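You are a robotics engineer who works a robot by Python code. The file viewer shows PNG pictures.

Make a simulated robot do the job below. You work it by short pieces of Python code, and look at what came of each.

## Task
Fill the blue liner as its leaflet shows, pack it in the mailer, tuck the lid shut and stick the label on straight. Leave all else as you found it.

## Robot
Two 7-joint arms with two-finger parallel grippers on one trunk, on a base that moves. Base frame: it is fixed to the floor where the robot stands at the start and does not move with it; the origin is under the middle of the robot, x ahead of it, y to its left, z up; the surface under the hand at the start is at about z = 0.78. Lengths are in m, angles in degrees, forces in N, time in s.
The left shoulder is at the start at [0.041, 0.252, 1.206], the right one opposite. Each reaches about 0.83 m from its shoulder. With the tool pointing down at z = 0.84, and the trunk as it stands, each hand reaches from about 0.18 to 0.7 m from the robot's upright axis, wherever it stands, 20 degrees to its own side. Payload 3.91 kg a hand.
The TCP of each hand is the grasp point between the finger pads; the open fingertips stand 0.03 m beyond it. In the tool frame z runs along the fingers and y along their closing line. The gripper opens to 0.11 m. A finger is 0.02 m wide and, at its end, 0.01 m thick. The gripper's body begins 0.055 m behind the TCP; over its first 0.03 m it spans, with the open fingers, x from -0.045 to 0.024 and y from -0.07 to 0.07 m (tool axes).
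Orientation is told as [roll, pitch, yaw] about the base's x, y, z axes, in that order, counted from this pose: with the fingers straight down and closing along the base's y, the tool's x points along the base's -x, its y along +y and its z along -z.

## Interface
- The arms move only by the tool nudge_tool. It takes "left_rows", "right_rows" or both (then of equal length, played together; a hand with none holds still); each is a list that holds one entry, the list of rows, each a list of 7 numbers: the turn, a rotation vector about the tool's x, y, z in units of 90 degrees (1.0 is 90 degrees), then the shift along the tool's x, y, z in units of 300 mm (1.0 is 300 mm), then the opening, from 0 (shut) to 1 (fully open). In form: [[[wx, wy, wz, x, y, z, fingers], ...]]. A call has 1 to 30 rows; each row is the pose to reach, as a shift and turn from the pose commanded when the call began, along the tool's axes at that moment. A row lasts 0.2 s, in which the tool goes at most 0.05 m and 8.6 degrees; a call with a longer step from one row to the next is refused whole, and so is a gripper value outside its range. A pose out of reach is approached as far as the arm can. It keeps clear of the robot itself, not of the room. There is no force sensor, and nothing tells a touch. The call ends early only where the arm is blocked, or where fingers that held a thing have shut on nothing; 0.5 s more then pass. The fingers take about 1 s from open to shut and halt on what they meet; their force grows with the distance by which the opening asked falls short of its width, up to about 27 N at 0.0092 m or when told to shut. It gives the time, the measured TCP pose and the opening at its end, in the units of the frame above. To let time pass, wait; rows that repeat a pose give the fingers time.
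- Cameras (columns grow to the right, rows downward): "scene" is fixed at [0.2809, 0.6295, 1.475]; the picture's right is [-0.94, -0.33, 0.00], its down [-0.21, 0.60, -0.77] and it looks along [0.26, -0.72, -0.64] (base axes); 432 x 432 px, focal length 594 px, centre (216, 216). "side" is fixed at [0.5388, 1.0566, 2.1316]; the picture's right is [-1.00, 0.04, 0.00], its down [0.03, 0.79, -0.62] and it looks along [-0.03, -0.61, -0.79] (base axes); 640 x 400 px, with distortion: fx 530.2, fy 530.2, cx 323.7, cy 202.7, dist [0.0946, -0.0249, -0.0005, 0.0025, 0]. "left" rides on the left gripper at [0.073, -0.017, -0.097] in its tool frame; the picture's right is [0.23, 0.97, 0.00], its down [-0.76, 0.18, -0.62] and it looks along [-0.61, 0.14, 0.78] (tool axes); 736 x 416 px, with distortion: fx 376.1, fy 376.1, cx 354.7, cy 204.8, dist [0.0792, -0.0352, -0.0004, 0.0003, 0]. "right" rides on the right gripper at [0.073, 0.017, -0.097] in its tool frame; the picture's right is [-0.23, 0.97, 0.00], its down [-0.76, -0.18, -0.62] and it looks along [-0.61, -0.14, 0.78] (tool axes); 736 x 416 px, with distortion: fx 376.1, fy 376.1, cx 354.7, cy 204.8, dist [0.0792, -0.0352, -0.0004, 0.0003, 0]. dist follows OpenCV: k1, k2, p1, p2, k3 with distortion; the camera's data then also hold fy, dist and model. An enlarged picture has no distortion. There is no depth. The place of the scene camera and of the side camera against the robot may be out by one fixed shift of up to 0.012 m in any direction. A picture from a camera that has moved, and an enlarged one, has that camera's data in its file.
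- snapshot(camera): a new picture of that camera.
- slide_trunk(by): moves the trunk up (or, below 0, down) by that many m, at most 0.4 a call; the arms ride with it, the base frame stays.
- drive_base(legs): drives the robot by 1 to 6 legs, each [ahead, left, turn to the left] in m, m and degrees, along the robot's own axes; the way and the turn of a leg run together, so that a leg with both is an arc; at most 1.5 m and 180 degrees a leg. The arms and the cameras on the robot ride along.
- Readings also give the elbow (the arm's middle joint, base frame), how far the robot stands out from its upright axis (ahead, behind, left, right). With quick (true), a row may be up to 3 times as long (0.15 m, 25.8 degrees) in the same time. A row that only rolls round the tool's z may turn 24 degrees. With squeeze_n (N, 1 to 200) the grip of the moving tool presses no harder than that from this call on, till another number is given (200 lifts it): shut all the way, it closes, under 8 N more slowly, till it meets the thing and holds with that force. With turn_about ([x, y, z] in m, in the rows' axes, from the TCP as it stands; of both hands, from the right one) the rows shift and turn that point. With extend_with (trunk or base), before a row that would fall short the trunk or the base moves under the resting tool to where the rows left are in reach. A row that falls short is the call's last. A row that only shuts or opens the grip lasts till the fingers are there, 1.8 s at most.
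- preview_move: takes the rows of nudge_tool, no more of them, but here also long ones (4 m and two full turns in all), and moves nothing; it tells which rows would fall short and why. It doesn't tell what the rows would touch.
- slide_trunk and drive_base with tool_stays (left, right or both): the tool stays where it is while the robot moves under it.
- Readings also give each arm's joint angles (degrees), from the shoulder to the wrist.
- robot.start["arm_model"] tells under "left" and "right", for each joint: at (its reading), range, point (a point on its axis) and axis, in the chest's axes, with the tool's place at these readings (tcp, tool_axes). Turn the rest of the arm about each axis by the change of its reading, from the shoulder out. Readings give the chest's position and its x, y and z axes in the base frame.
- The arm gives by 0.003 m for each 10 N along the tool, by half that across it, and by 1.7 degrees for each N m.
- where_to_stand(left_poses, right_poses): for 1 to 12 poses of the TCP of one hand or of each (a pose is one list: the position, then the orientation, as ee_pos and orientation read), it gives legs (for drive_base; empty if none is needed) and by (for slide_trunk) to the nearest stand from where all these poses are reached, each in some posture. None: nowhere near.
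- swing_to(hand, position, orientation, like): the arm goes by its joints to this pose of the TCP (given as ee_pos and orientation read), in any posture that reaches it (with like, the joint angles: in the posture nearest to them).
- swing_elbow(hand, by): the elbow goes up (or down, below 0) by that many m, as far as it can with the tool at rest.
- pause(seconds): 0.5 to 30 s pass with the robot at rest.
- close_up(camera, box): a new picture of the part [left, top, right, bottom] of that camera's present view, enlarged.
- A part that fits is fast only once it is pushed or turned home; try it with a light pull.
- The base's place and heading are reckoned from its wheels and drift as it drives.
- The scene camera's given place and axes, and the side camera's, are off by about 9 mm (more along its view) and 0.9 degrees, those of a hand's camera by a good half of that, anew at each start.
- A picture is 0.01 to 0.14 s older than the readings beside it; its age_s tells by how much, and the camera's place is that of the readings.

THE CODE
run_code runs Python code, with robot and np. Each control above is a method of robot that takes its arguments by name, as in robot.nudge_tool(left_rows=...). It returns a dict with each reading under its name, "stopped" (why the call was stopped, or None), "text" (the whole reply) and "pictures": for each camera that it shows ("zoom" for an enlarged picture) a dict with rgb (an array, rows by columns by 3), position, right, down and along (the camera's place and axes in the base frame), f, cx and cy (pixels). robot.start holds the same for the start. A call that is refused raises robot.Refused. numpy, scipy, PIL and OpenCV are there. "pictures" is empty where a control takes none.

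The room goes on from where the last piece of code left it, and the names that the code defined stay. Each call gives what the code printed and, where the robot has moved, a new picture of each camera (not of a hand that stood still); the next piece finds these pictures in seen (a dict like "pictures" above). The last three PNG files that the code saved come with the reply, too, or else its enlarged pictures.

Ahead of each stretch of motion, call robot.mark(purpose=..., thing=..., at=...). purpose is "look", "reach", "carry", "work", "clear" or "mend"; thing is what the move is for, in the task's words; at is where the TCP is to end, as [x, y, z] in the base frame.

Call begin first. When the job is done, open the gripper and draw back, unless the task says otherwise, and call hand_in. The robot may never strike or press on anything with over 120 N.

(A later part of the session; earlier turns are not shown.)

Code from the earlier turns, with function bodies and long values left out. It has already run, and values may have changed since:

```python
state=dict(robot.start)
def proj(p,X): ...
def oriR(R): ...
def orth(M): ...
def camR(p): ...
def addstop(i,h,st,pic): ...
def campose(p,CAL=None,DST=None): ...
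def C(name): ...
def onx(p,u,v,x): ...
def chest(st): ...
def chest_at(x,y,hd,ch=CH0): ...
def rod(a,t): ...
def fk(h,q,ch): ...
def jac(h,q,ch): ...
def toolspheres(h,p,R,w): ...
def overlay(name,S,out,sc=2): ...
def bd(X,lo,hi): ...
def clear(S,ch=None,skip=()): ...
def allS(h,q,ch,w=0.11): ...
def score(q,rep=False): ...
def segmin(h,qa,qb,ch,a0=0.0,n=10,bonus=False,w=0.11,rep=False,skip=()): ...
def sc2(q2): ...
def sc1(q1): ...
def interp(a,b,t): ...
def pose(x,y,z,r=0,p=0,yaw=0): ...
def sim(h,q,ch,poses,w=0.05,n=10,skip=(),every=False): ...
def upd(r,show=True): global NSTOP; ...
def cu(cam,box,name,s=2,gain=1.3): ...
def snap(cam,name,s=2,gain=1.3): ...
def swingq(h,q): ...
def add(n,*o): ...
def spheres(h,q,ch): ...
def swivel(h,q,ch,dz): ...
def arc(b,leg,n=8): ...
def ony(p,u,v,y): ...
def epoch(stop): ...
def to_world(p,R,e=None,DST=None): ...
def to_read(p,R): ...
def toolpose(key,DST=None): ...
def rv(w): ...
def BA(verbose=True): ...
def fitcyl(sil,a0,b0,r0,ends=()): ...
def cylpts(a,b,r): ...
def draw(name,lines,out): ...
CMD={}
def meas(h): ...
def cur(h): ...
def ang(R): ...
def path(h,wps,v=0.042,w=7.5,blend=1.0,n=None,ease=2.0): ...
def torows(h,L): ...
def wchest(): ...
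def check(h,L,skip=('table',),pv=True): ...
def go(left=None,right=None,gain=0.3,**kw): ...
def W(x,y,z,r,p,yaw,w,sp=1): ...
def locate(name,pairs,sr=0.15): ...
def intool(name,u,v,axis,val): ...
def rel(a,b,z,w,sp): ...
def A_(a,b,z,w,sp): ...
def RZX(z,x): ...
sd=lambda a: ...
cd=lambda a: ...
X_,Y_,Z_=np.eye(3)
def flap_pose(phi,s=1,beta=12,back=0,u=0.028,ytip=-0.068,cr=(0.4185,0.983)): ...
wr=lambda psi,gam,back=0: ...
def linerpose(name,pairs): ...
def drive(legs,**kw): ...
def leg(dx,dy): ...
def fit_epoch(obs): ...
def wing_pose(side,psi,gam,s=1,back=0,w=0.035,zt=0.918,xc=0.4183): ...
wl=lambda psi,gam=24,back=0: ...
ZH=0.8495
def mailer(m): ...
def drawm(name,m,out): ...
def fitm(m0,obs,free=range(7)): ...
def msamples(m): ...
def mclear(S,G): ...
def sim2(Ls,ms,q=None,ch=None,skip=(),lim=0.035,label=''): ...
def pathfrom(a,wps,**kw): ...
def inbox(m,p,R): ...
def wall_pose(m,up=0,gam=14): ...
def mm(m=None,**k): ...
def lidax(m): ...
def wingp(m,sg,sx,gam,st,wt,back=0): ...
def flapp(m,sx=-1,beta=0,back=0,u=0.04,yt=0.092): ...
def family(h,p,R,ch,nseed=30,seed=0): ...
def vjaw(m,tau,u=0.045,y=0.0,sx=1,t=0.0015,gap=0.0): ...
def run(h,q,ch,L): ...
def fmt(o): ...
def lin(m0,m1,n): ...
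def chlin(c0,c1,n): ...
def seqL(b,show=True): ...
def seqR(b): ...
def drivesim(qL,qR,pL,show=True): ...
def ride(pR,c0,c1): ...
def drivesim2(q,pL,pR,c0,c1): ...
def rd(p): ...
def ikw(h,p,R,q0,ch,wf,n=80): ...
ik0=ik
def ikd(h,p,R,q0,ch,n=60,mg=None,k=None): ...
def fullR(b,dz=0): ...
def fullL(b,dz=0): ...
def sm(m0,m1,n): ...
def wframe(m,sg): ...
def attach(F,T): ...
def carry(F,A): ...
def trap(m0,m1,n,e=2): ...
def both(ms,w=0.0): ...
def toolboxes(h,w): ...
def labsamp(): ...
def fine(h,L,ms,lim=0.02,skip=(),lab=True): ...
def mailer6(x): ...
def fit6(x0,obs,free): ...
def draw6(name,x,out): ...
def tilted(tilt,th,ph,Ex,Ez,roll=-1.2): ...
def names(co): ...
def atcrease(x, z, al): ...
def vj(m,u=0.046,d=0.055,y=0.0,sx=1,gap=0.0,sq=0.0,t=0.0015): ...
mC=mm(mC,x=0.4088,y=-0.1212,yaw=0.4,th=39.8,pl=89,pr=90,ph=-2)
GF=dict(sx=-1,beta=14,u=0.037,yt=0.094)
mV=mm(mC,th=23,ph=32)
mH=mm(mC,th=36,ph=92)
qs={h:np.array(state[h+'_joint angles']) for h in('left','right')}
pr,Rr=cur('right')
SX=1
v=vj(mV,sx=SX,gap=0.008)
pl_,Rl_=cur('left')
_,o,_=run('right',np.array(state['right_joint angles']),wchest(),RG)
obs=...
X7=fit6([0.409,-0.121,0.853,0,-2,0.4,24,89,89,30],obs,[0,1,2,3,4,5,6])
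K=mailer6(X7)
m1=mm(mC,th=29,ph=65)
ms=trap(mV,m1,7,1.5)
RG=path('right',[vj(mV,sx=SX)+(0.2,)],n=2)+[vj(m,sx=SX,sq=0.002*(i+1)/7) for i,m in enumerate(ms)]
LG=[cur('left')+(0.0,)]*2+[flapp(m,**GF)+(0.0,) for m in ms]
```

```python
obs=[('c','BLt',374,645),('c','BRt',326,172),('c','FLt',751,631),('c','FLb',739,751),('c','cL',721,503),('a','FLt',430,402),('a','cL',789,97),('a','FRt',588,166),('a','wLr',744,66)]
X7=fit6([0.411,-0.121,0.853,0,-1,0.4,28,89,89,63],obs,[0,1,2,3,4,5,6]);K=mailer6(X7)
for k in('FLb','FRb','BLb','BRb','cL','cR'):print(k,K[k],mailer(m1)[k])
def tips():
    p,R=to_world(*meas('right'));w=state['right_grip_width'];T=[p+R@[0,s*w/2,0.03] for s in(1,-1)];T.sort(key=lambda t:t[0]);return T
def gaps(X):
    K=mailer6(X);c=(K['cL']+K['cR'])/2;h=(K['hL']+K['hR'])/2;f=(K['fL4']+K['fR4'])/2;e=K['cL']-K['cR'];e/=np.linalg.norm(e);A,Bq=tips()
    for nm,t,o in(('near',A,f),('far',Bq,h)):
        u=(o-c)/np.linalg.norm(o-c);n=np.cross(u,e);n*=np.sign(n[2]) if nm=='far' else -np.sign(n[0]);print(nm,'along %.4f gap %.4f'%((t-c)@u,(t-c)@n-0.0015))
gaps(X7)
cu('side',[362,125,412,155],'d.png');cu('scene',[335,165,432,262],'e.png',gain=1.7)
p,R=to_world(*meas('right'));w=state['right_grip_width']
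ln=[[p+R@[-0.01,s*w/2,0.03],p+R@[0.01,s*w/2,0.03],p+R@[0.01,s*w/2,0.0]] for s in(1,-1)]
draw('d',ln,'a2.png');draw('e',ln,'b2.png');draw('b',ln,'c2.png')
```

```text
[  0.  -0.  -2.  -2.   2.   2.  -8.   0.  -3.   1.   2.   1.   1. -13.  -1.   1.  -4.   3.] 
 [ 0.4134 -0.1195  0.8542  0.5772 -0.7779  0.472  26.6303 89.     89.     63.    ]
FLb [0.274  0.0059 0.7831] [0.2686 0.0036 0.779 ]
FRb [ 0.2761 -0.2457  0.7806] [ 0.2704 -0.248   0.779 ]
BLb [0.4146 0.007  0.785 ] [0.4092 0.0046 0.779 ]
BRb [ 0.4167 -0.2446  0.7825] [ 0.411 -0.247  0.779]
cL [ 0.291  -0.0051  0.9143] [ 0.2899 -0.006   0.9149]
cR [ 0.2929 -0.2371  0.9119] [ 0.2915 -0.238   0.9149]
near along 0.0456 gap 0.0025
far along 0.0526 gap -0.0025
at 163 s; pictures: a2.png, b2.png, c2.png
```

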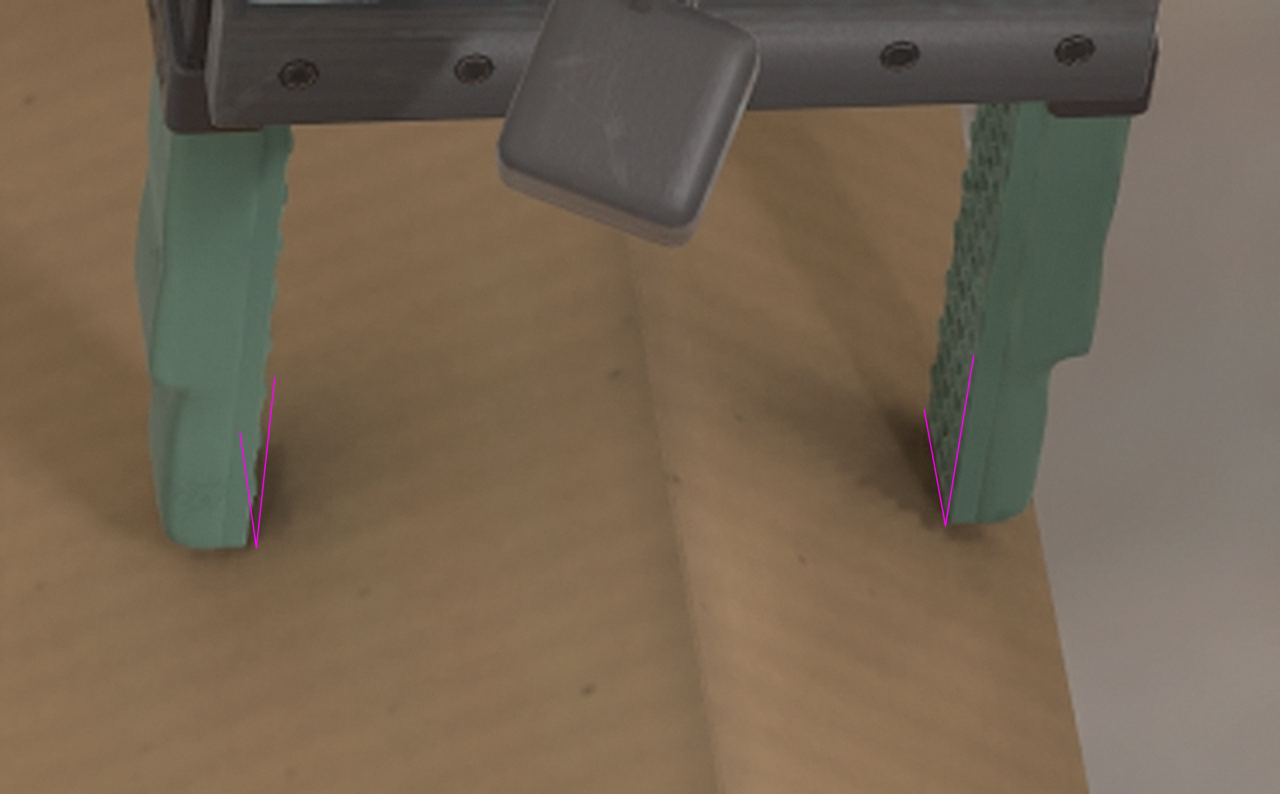

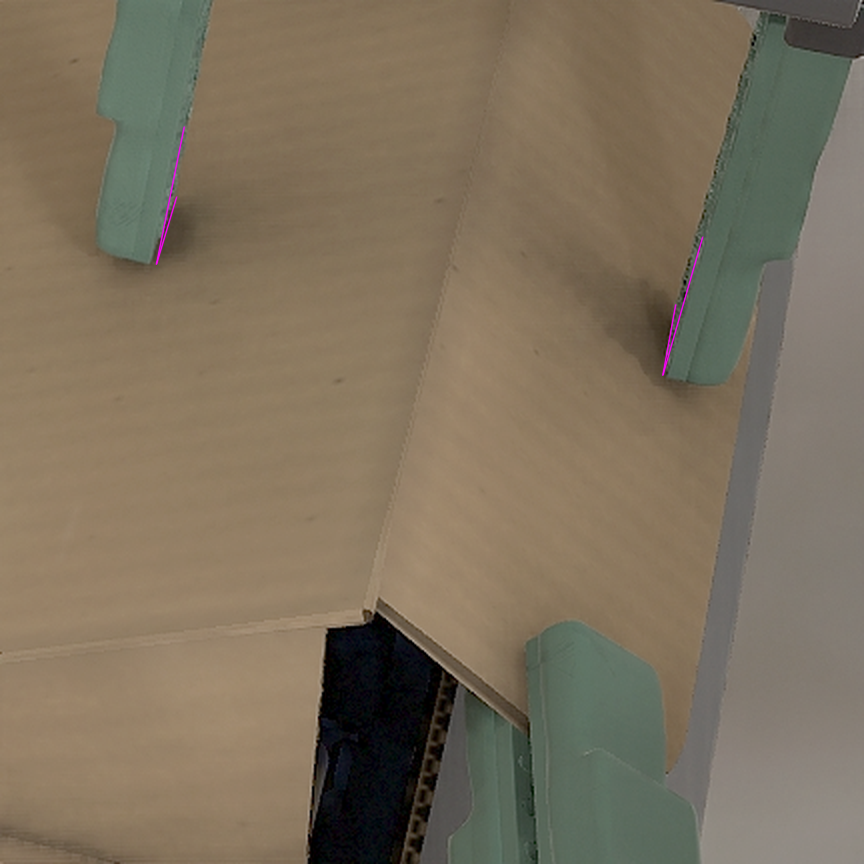

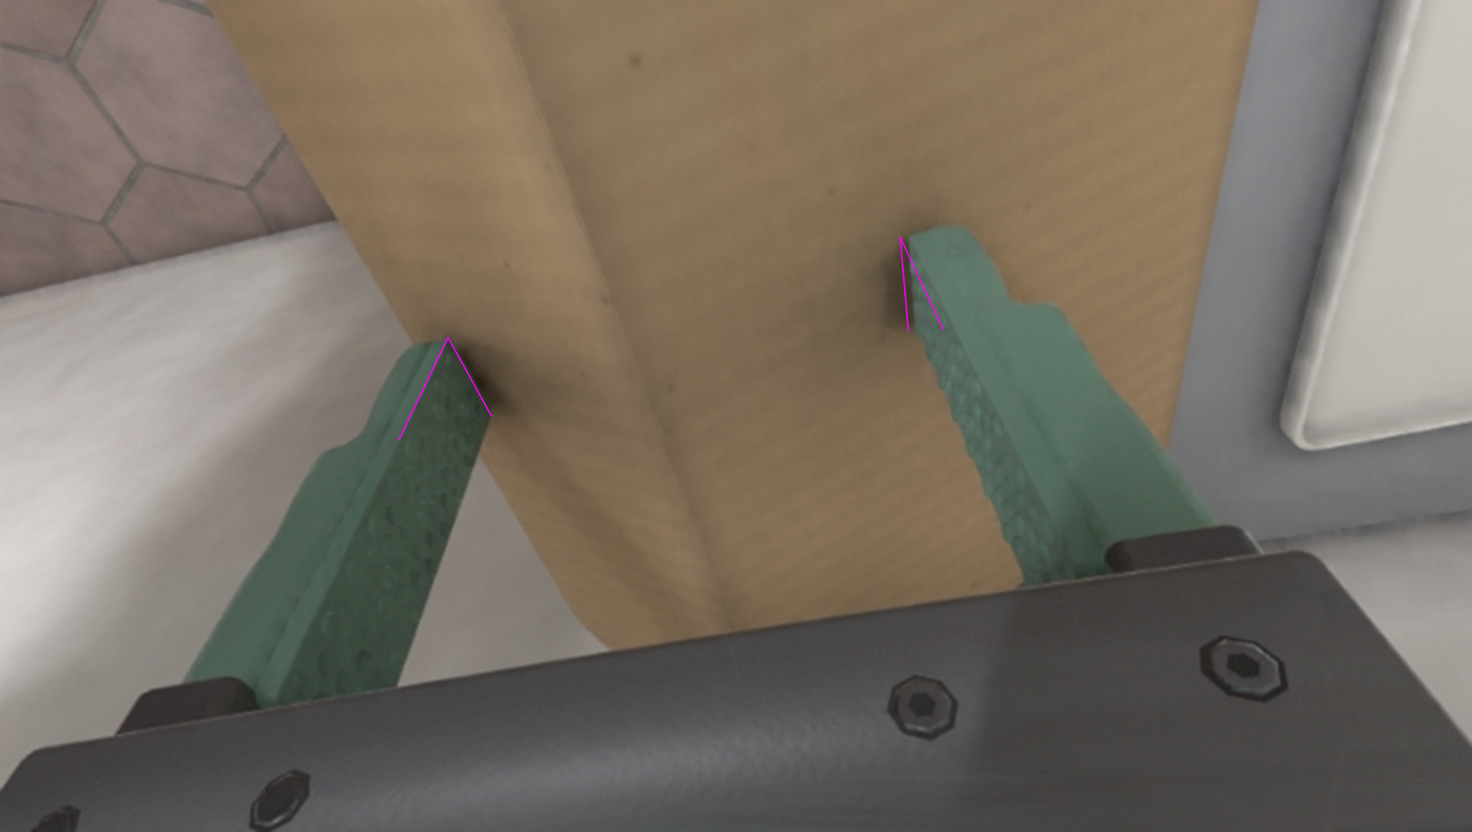

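```python
def off(T,d): return (T[0]+np.array(d),)+tuple(T[1:])
mH=mm(mC,x=0.411,th=35.5,ph=93);ms=trap(m1,mH,7,1.5)
fs=[min(1,(i+1)/3) for i in range(7)]
RG=[off(vj(m,sx=SX,sq=0.002+0.004*(i+1)/7),[0.0005*f,0,-0.002*f]) for i,(m,f) in enumerate(zip(ms,fs))]
LG=[off(flapp(m,**GF)+(0.0,),[0,0,-0.001*f]) for m,f in zip(ms,fs)]
q=sim2({'left':LG,'right':RG},ms,skip=('flap','lid'),lim=0.04);fine('left',LG,ms,skip=('flap',))
go(left=LG,right=RG,gain=0)
snap('left','a.png');snap('right','b.png');cu('side',[335,105,430,200],'c.png');cu('scene',[270,145,432,307],'e.png',gain=1.7)
drawm('a',mH,'a2.png');drawm('e',mH,'b2.png');drawm('c',mH,'c2.png');print(RG[-1][2])
```

```text
left 7 [  85.   21. -125.   89.  -84.  -60.    7.] el [0.309 0.402 1.063] e0.000 disp 0.040@6 table 0.020@6 label 0.015@6 wingL 0.003@6 walls 0.024@2 arms 0.082
 right 7 [  86.   24.  -72.   82. -114.   90.  -63.] el [ 0.004 -0.237  1.093] e0.000 walls 0.037@4 arms 0.082
  fine left wingL 0.0038(f-@6) label 0.0167(body@6)
t 166.0 left at [0.2762 0.0009 0.8888] [ 109.6   54.9 -155.8] dev mm [-0.3 -0.1 -0.7] [ 0.65  0.28 -0.08] grip 0.0018 q [84.6, 21.1, -124.7, 88.6, -83.6, -58.5, 7.2] el [0.3112, 0.4035, 1.063] chest [-0.1163, 0.2257, 1.2126]
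t 166.0 right at [ 0.3076 -0.122   0.9238] [  5.9   0.1 -89.5] dev mm [-0.8 -0.1  2.4] [ 0.06 -0.07  0.07] grip 0.0673 q [85.3, 23.8, -70.6, 81.9, -114.9, 90.8, -63.7] el [0.0052, -0.2367, 1.0907] chest [-0.1163, 0.2257, 1.2126]
["left joints allow a turn about the tool's z of: [180.0, -160.0]", "right joints allow a turn about the tool's z of: [260.0, -110.0]"]
0.06599652993196573
at 166 s; pictures: scene, right, left, side, a2.png, b2.png, c2.png
```

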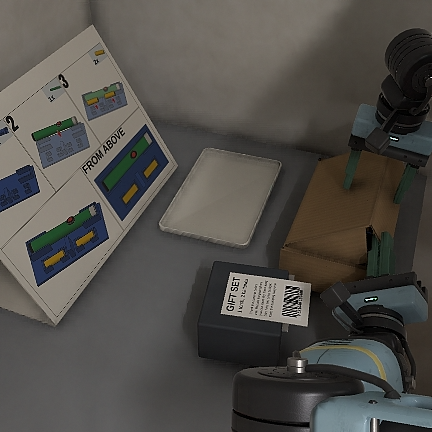

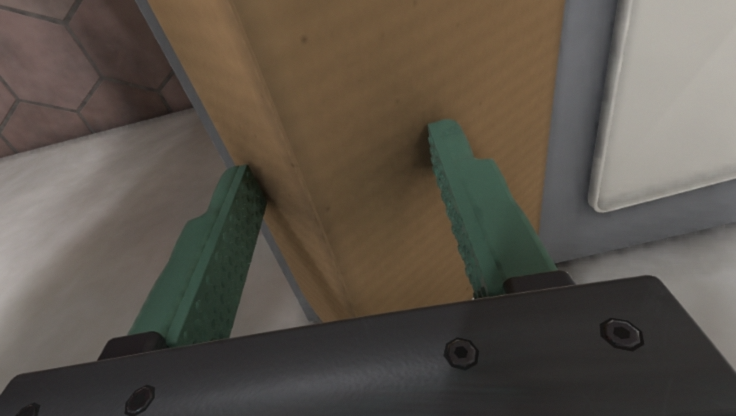

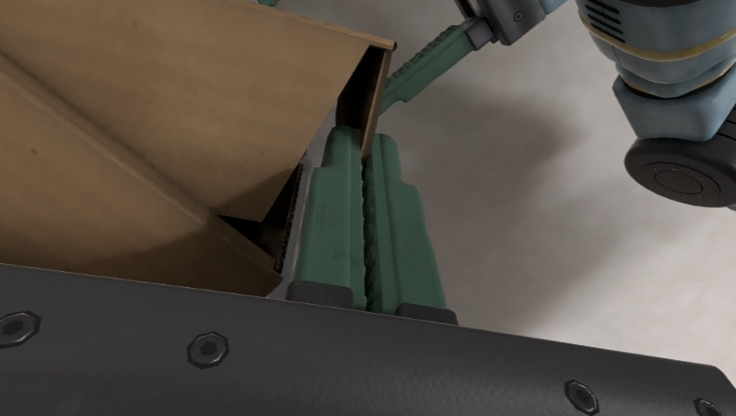

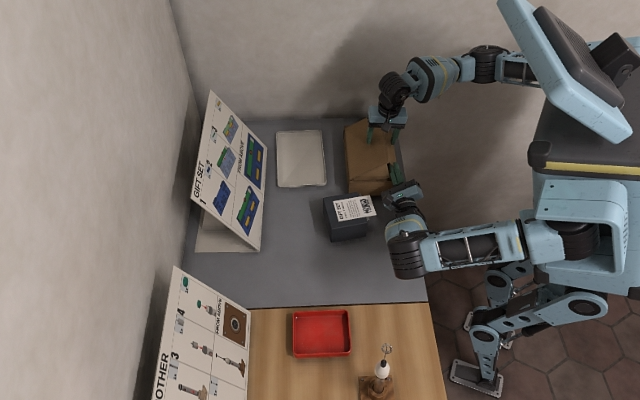

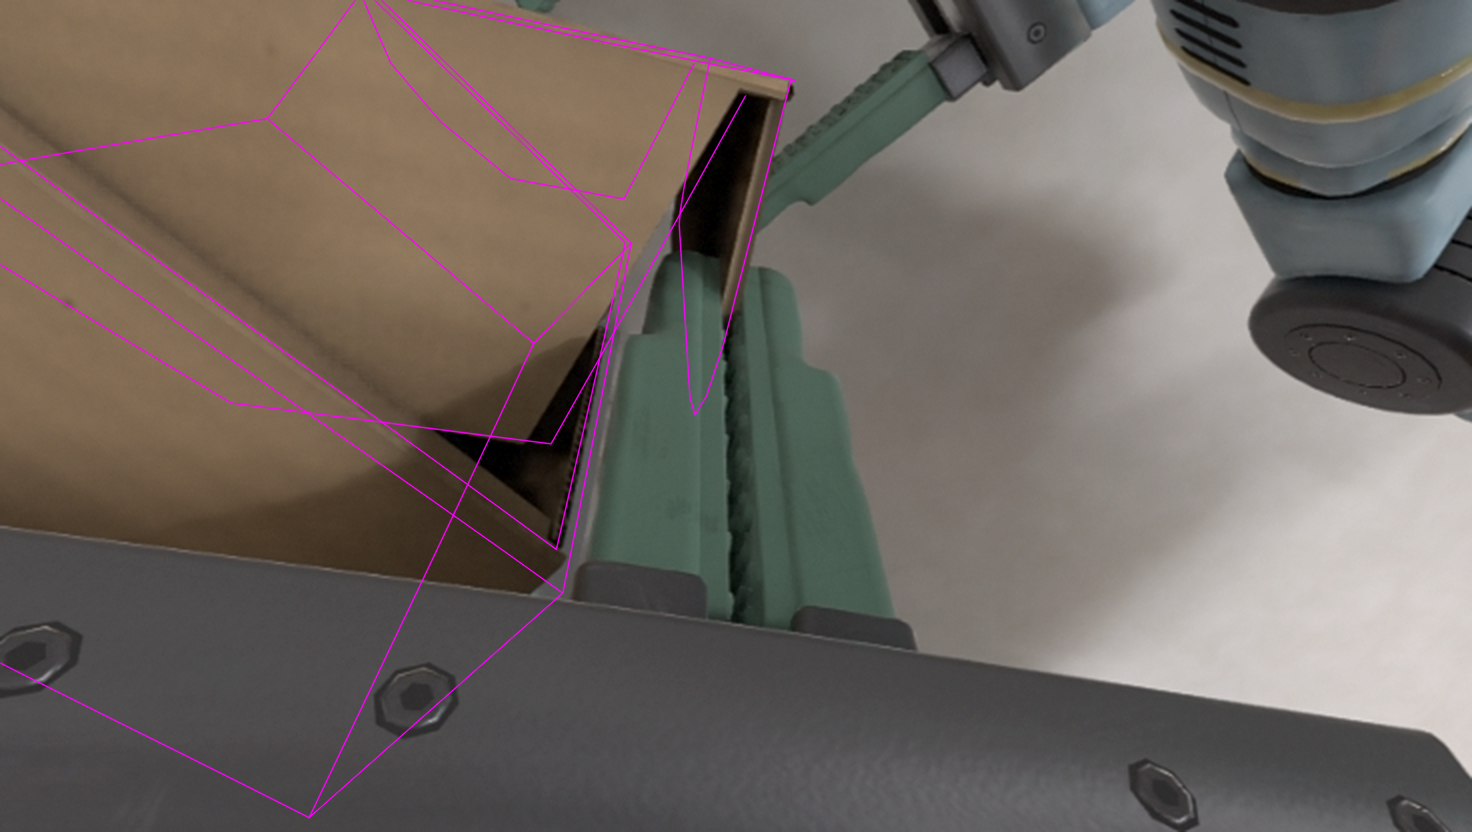

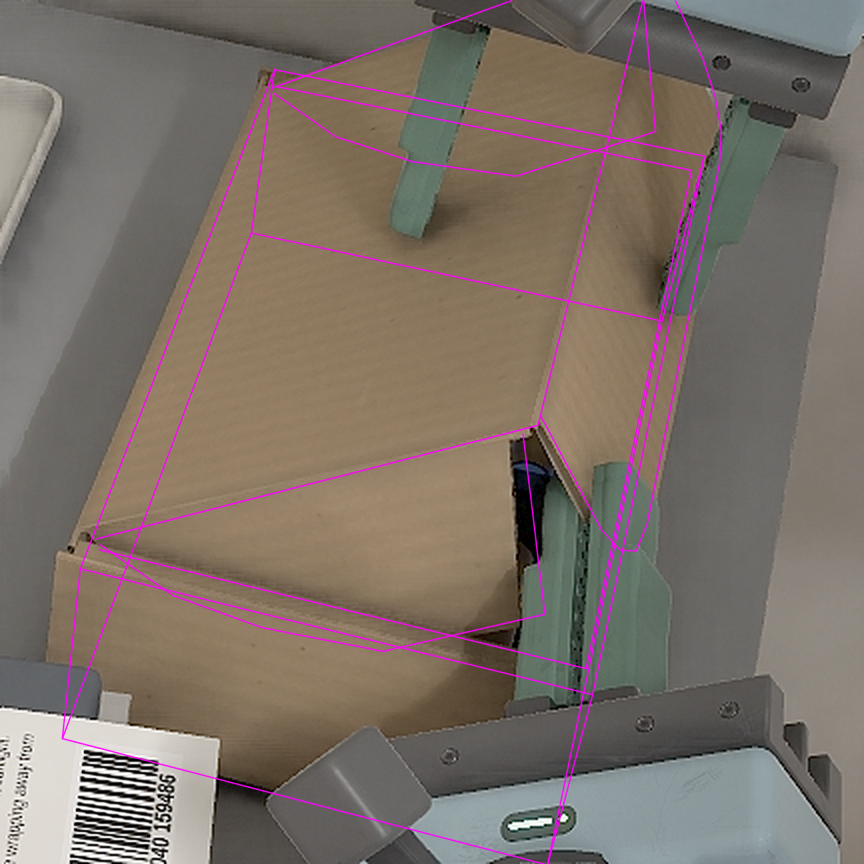

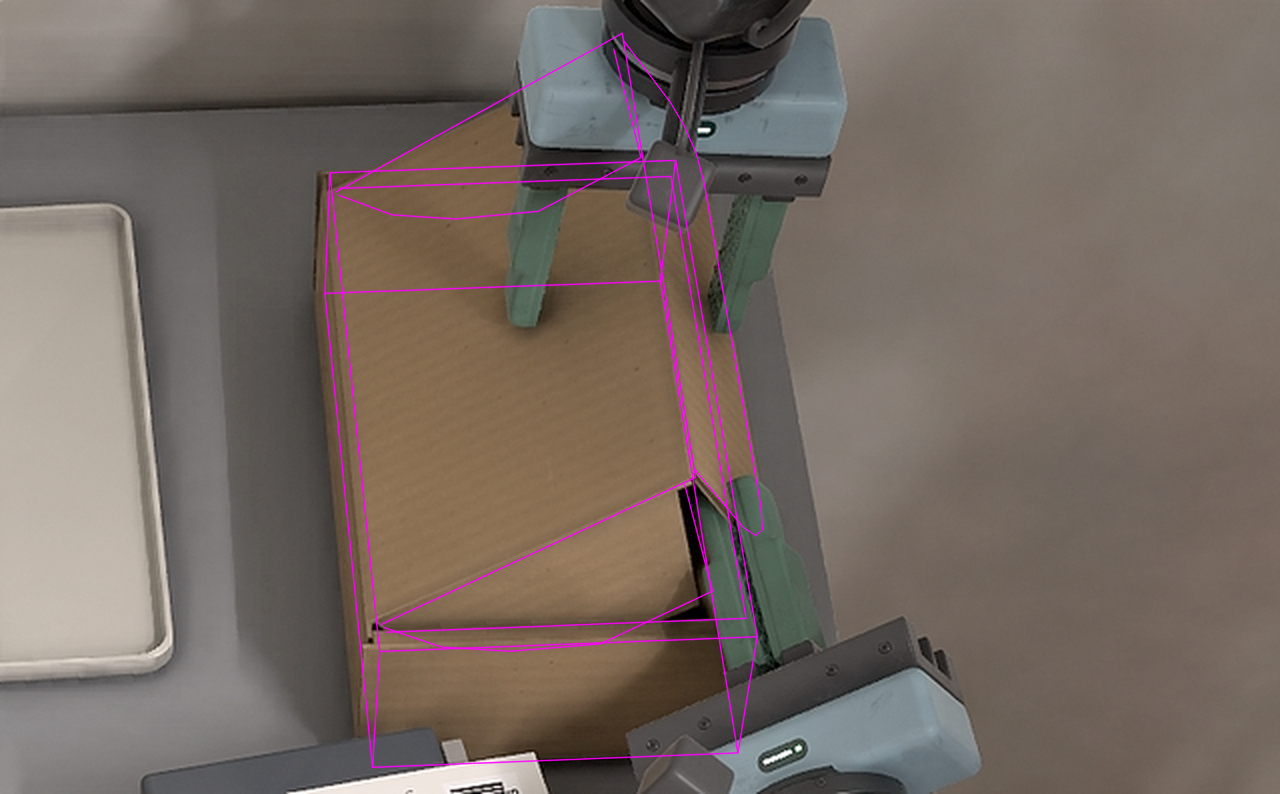

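```python
pl_,Rl_=cur('left');pr,Rr=cur('right')
robot.mark(purpose='work',thing="front flap of the mailer's lid",at=rd((pr,Rr)))
go(left=[(pl_,Rl_,0.0),(pl_,Rl_,0.0125)],right=[(pr,Rr,0.062)]*2,gain=0)
snap('left','a.png');snap('right','b.png');cu('side',[335,105,430,200],'c.png');cu('scene',[270,145,432,307],'e.png',gain=1.7)
drawm('a',mH,'a2.png');drawm('e',mH,'b2.png');drawm('c',mH,'c2.png')
```

```text
t 167.5 left at [0.2763 0.0013 0.889 ] [ 110.9   55.3 -154.6] dev mm [-0.2  0.3 -0.5] [ 0.11 -0.36  0.04] grip 0.0132 q [84.2, 20.9, -124.6, 88.1, -84.2, -59.0, 7.1] el [0.3096, 0.4001, 1.0596] chest [-0.1153, 0.2268, 1.2135]
t 167.5 right at [ 0.308  -0.1213  0.9217] [  5.6  -0.  -89.4] dev mm [-0.4  0.6  0.3] [-0.04  0.15  0.25] grip 0.0634 q [85.2, 23.8, -70.7, 81.8, -115.0, 90.7, -63.9] el [0.0049, -0.2353, 1.0926] chest [-0.1153, 0.2268, 1.2135]
["left joints allow a turn about the tool's z of: [180.0, -160.0]", "right joints allow a turn about the tool's z of: [260.0, -110.0]"]
at 168 s; pictures: scene, right, left, side, a2.png, b2.png, c2.png
```

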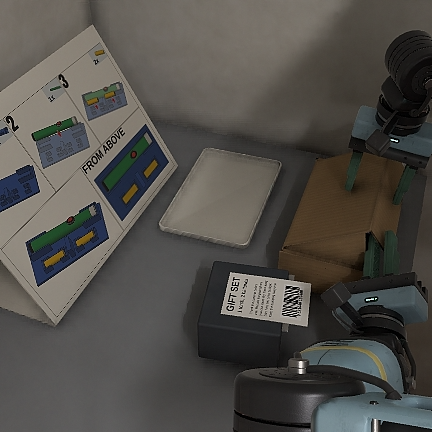

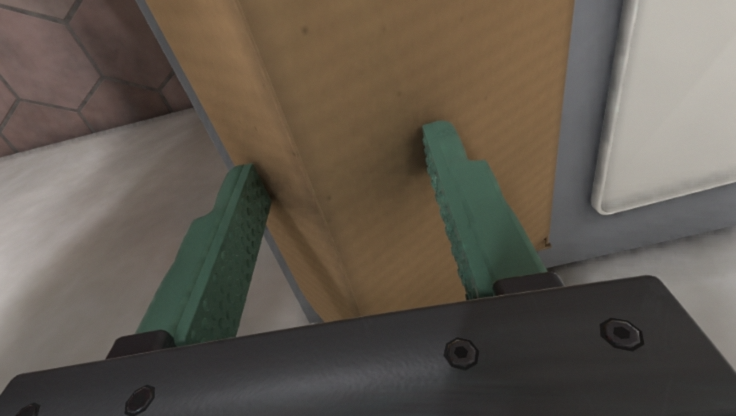

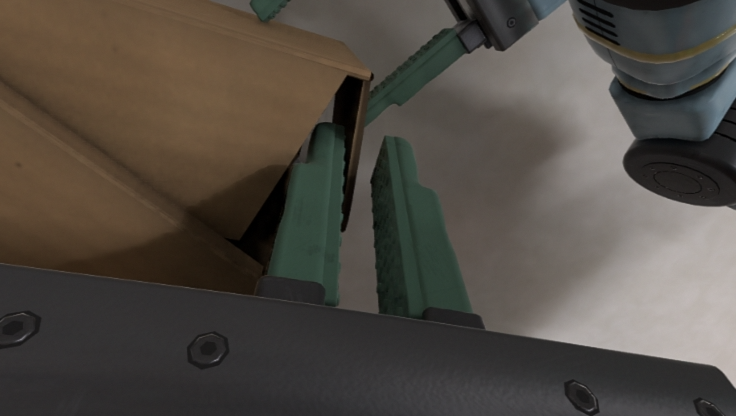

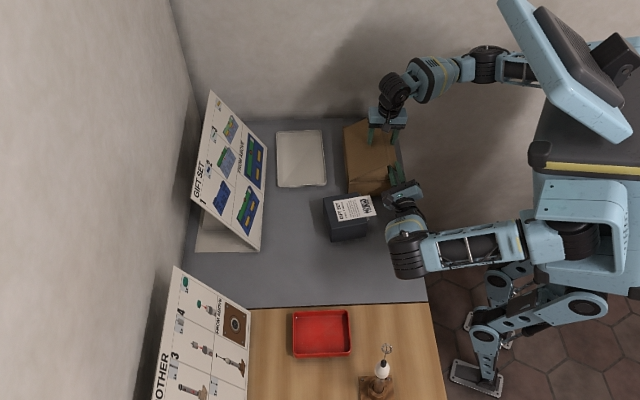

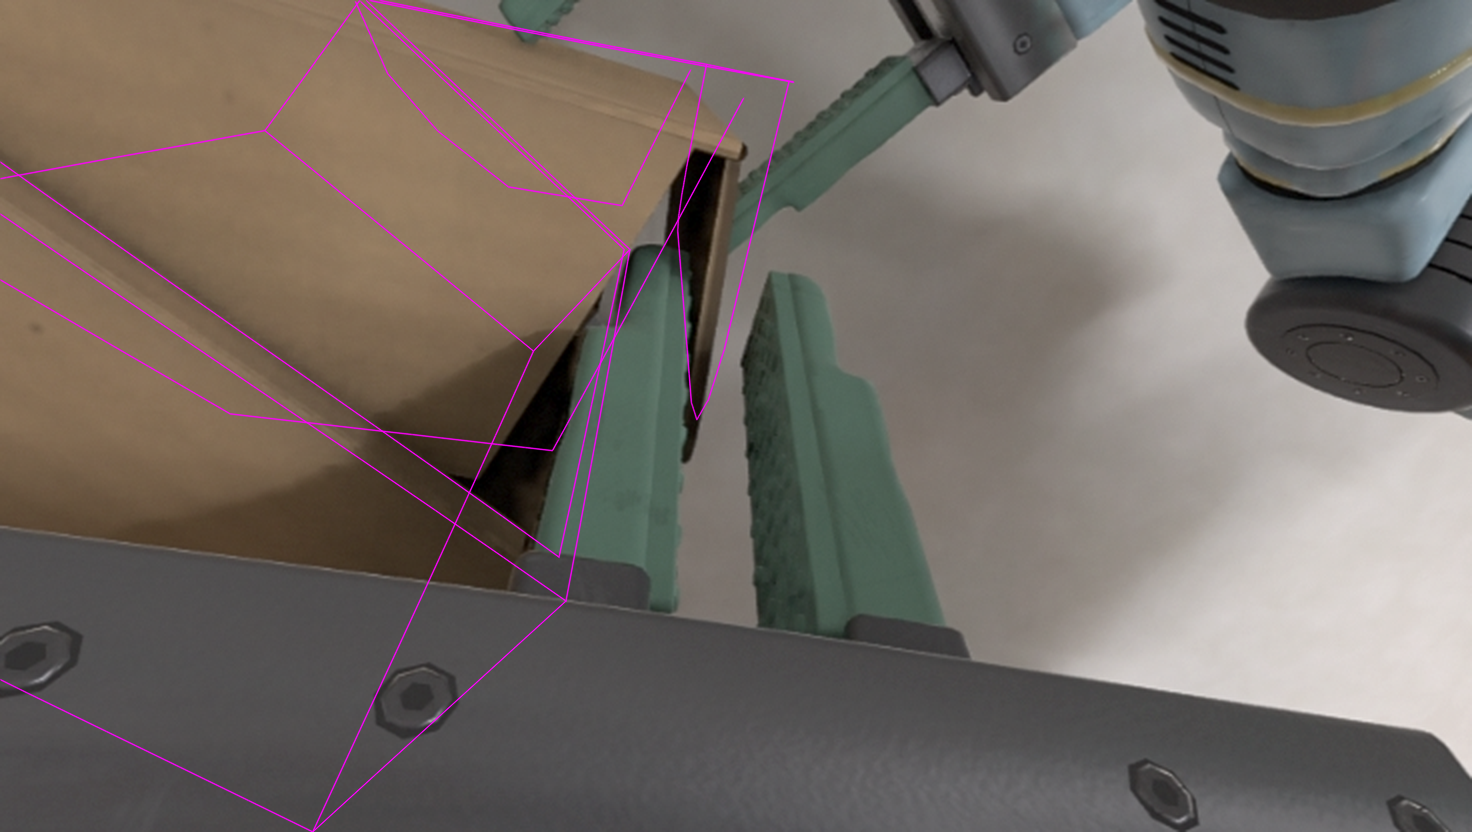

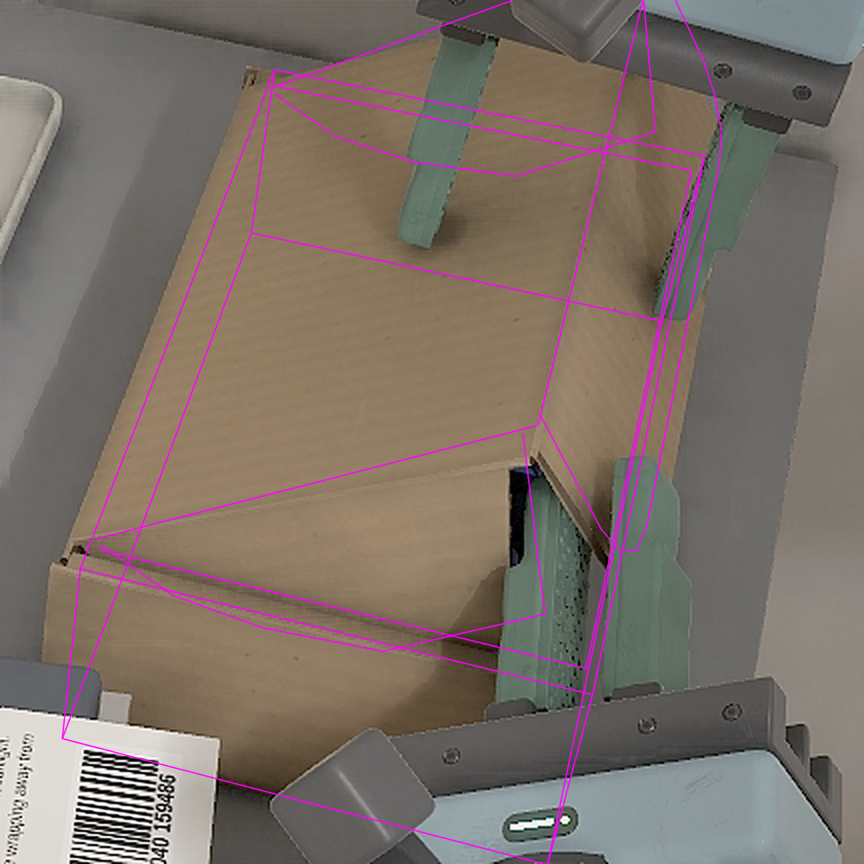

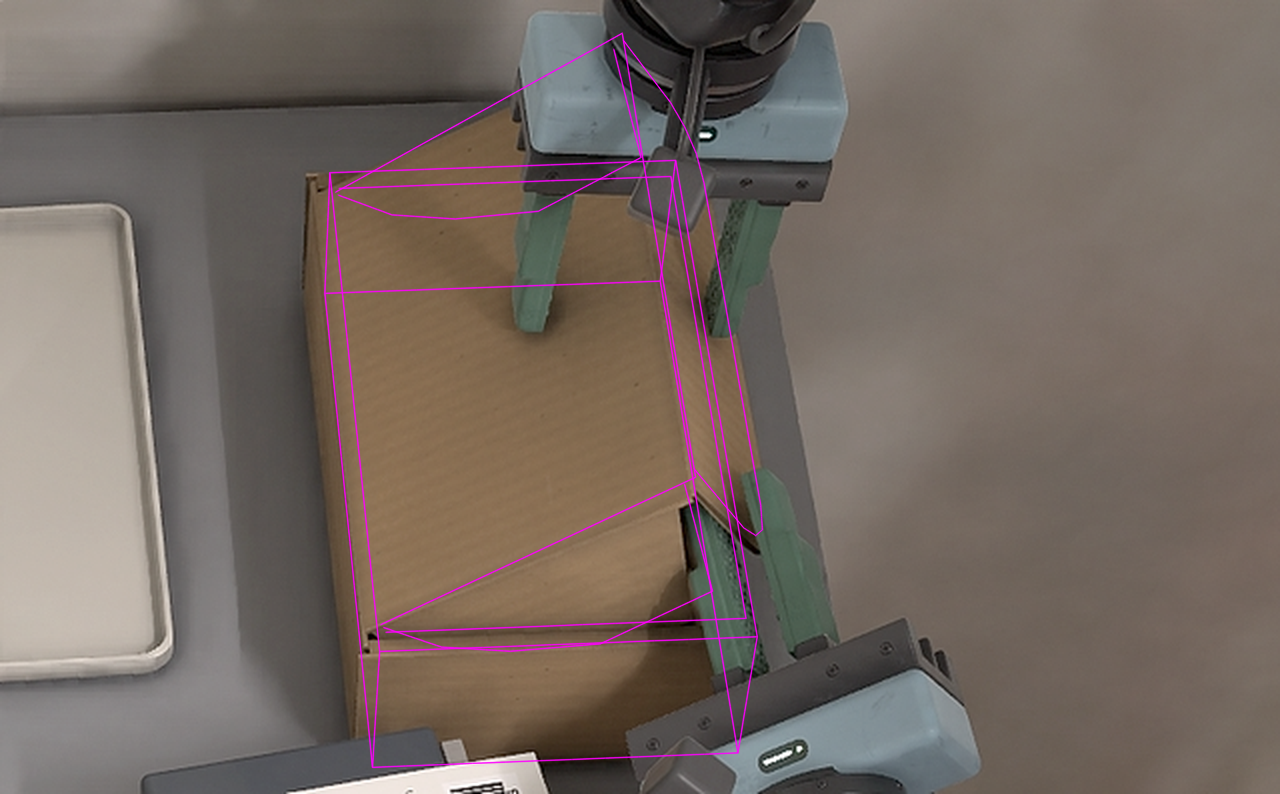

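```python
cu('left',[220,40,420,280],'d.png',gain=1.8)
obs=[('c','BLt',359,656),('c','BRt',306,175),('c','cL',694,503),('e','BLt',50,565),('e','BRt',246,66),('e','cL',534,459),('a','cL',745,152),('a','wLr',694,149),('a','wLt',477,481),('b','hR',1093,487)]
mf=fitm(mm(mH,x=0.419,th=31,ph=84),obs,range(4))
for ph in(80,84,88):
    K=mailer(mm(mf,ph=ph));print(ph,[proj(C('c'),K[k])[0].round(0) for k in('fL1','fL2','fL3','fL4')],proj(C('a'),K['fL3'])[0].round(0))
mf[6]=84
gaps(np.r_[mf[0],mf[1],ZH,0,0,mf[2],mf[3:]]);print(tips())
drawm('d',mf,'a2.png');drawm('b',mf,'b2.png');drawm('c',mf,'c2.png')
```

```text
res [  4.  -1.   6.   1.   1.  -4.   7.   2.   6.   2.  -1.   1.  -6.  -2.  -3.   9.   1.  -2.   3. -16.] 
mailer [ 0.4178 -0.1197  0.6421 30.0009 89.     90.     84.    ]
80 [array([755., 543.]), array([770., 549.]), array([779., 542.]), array([778., 517.])] [699. 465.]
84 [array([749., 547.]), array([762., 553.]), array([770., 547.]), array([768., 522.])] [678. 464.]
88 [array([742., 550.]), array([754., 557.]), array([760., 551.]), array([758., 527.])] [657. 461.]
near along 0.0355 gap -0.0008
far along 0.0471 gap 0.0002
[array([ 0.2794, -0.1217,  0.8887]), array([ 0.3425, -0.121 ,  0.895 ])]
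at 168 s; pictures: a2.png, b2.png, c2.png
```

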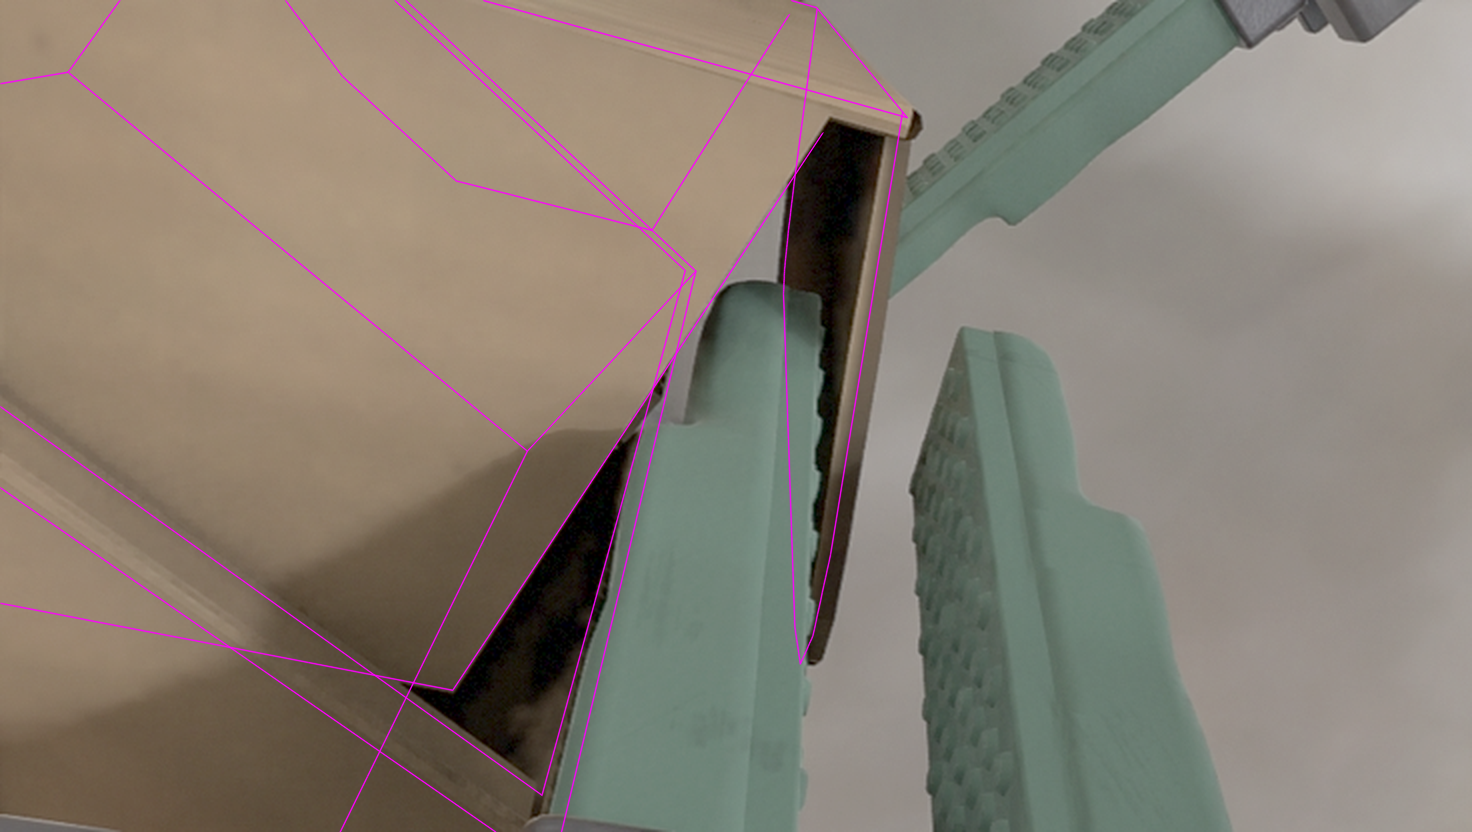

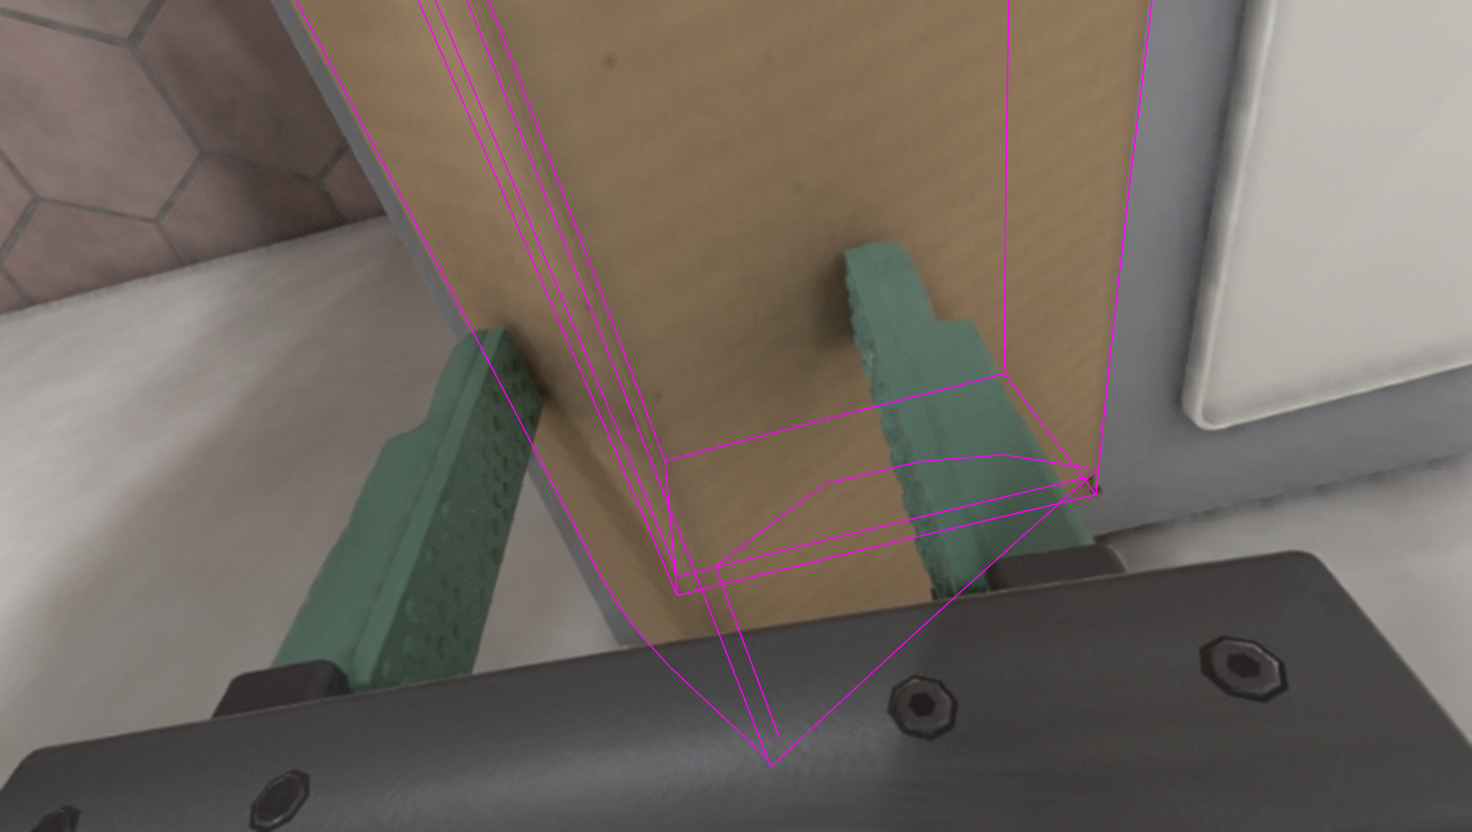

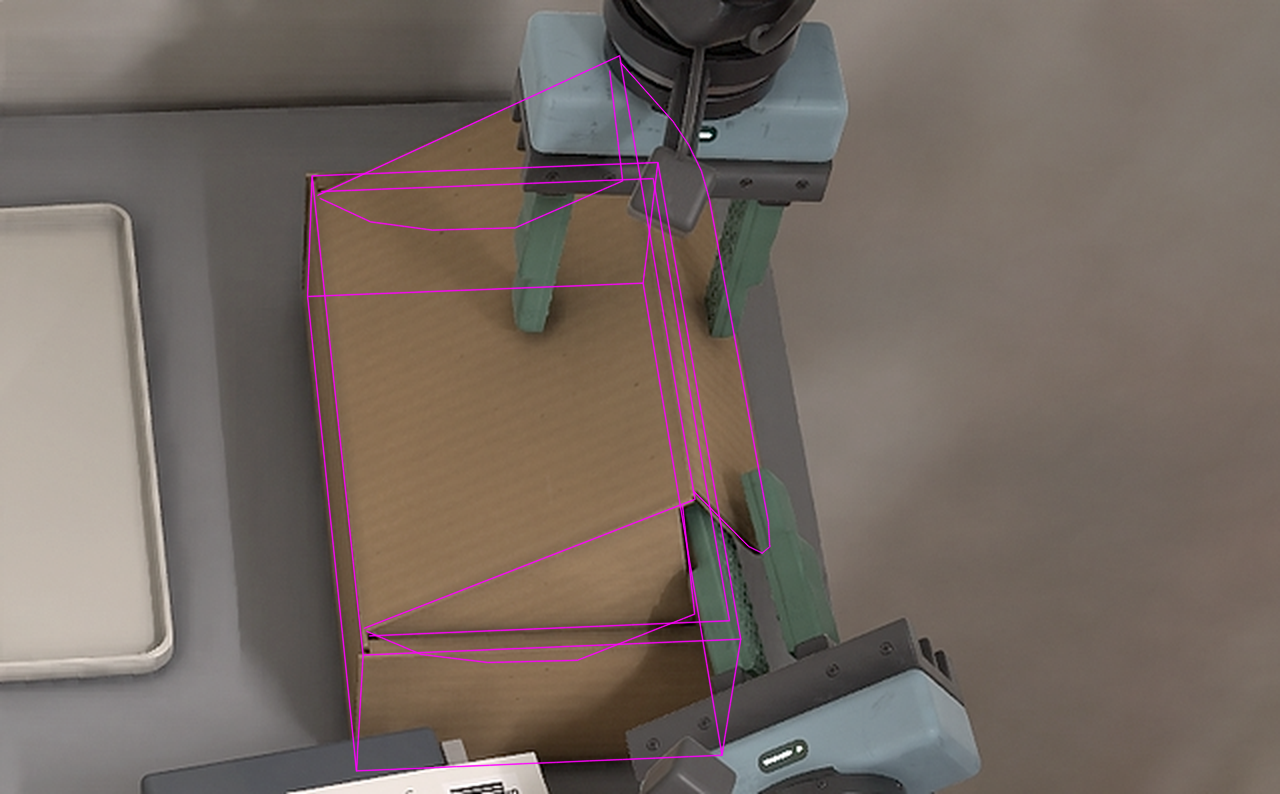

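```python
mf[6]=82.5;mf[0]=0.4185
p,R=to_world(*meas('left'));K=mailer(mf)
print([(k,(R.T@(K[k]-p)).round(4)) for k in('fL0','fL1','fL2','wLr','wLt')])
def dense(m):
    K=mailer(m);S=[]
    def quad(a,b,c,d,n1,n2):
        u,v=np.meshgrid(np.linspace(0,1,n1),np.linspace(0,1,n2));u=u.ravel()[:,None];v=v.ravel()[:,None];S.append((1-u)*((1-v)*K[a]+v*K[b])+u*((1-v)*K[d]+v*K[c]))
    quad('hL','cL','cR','hR',58,34)
    for a,b in(('BL','FL'),('BR','BL')):quad(a+'b',a+'t',b+'t',b+'b',64,18)
    quad('wL0','wLr','wLt','wLc',10,16)
    return np.vstack(S)
DS=np.array([[x,0.044+(x-0.395)*0.187+dy,0.855] for x in np.linspace(0.36,0.5,20) for dy in np.linspace(0,0.12,14)])
Gd=dense(mf);chw=wchest();ql=np.array(state['left_joint angles']);SR=allS('right',np.array(state['right_joint angles']),chw,0.063)
XR=np.array([s[0] for s in SR]);rR=np.array([s[1] for s in SR])
def brace(m,pit,lean,roll,w=0.0,zt=0.828,yc=-0.005,gap=0.0):
    z=np.array([sd(lean),-cd(lean)*cd(pit),-cd(lean)*sd(pit)]);R=RZX(z,Z_)@rv([0,0,np.radians(roll)])
    s=np.sign(R[0,1]);tip=np.array([0.05,yc,zt]);p=tip-R@[0,s*(w/2+(0.005 if w>0.004 else 0)),0.03]
    G=dense(mm(m,x=0,y=0,yaw=0));B=toolboxes('left',max(w,0.0))
    for it in range(25):
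        X=(G-p)@R;dd={k:bd(X,*B[k]) for k in B if k[0]=='f'};k=min(dd,key=lambda k:dd[k].min());dm=dd[k].min()
        if dm<0.0008:break
        p=p-X_*dm*0.9
    return inbox(m,p+gap*X_,R)+(w,),k,G[dd[k].argmin()]
res=[]
for pit in(35,45,55,65):
  for lean in(0,10,20):
    for roll in(-60,-45,-30,-15,0,15):
      for w in(0.0,0.04):
        T,k,c=brace(mf,pit,lean,roll,w);X=(np.vstack([Gd,DS])-T[0])@T[1];B=toolboxes('left',w)
        cl=min(bd(X,*B[n]).min() for n in('body','cam','wrist'));Xr=(XR-T[0])@T[1];cr=min((bd(Xr,*B[n])-rR).min() for n in B)
        if cl>0.008 and cr>0.012 and c[0]>-0.002:
            q,e=ik0('left',T[0],T[1],ql,chw,150);res.append((pit,lean,roll,w,k,c.round(3),round(cl,3),round(cr,3),q.round(0),round(e,3)))
for r in res:
    if r[-1]<0.002:print(*r)
```

```text
[('fL0', array([ 0.0328, -0.0054,  0.019 ])), ('fL1', array([-0.0059, -0.0017,  0.0098])), ('fL2', array([-0.0176, -0.0006,  0.0113])), ('wLr', array([ 0.0305, -0.0115,  0.0166])), ('wLt', array([-0.0241, -0.0351,  0.0021]))]
45 0 -45 0.04 f+ [ 0.001 -0.026  0.849] 0.021 0.025 [ 86. -13. -62.  11. -85.  44. -17.] 0.0
45 0 -30 0.04 f+ [ 0.001 -0.018  0.845] 0.011 0.034 [ 88.  -9. -94.  16. -54.  40. -31.] 0.0
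55 0 -45 0.0 f+ [ 0.001 -0.002  0.832] 0.018 0.017 [  92.  -13. -110.   14.  -50.   44.   -7.] 0.0
at 168 s; pictures: none, as the robot has not moved
```

```python
import inspect, time
names=['mailer','mm','lidax','inbox','flapp','vj','vjaw','tips','gaps','brace','dense','trap','off','path','pathfrom','go','cur','meas','sim2','run','fine','toolboxes','fitm','drawm','pose','RZX','rd','snap','cu']
cu('scene',[250,125,432,307],'a1.png')
cu('side',[320,80,440,200],'a2.png')
snap('left','a3.png')
```

```text
at 168 s; pictures: a1.png, a2.png, a3.png
```

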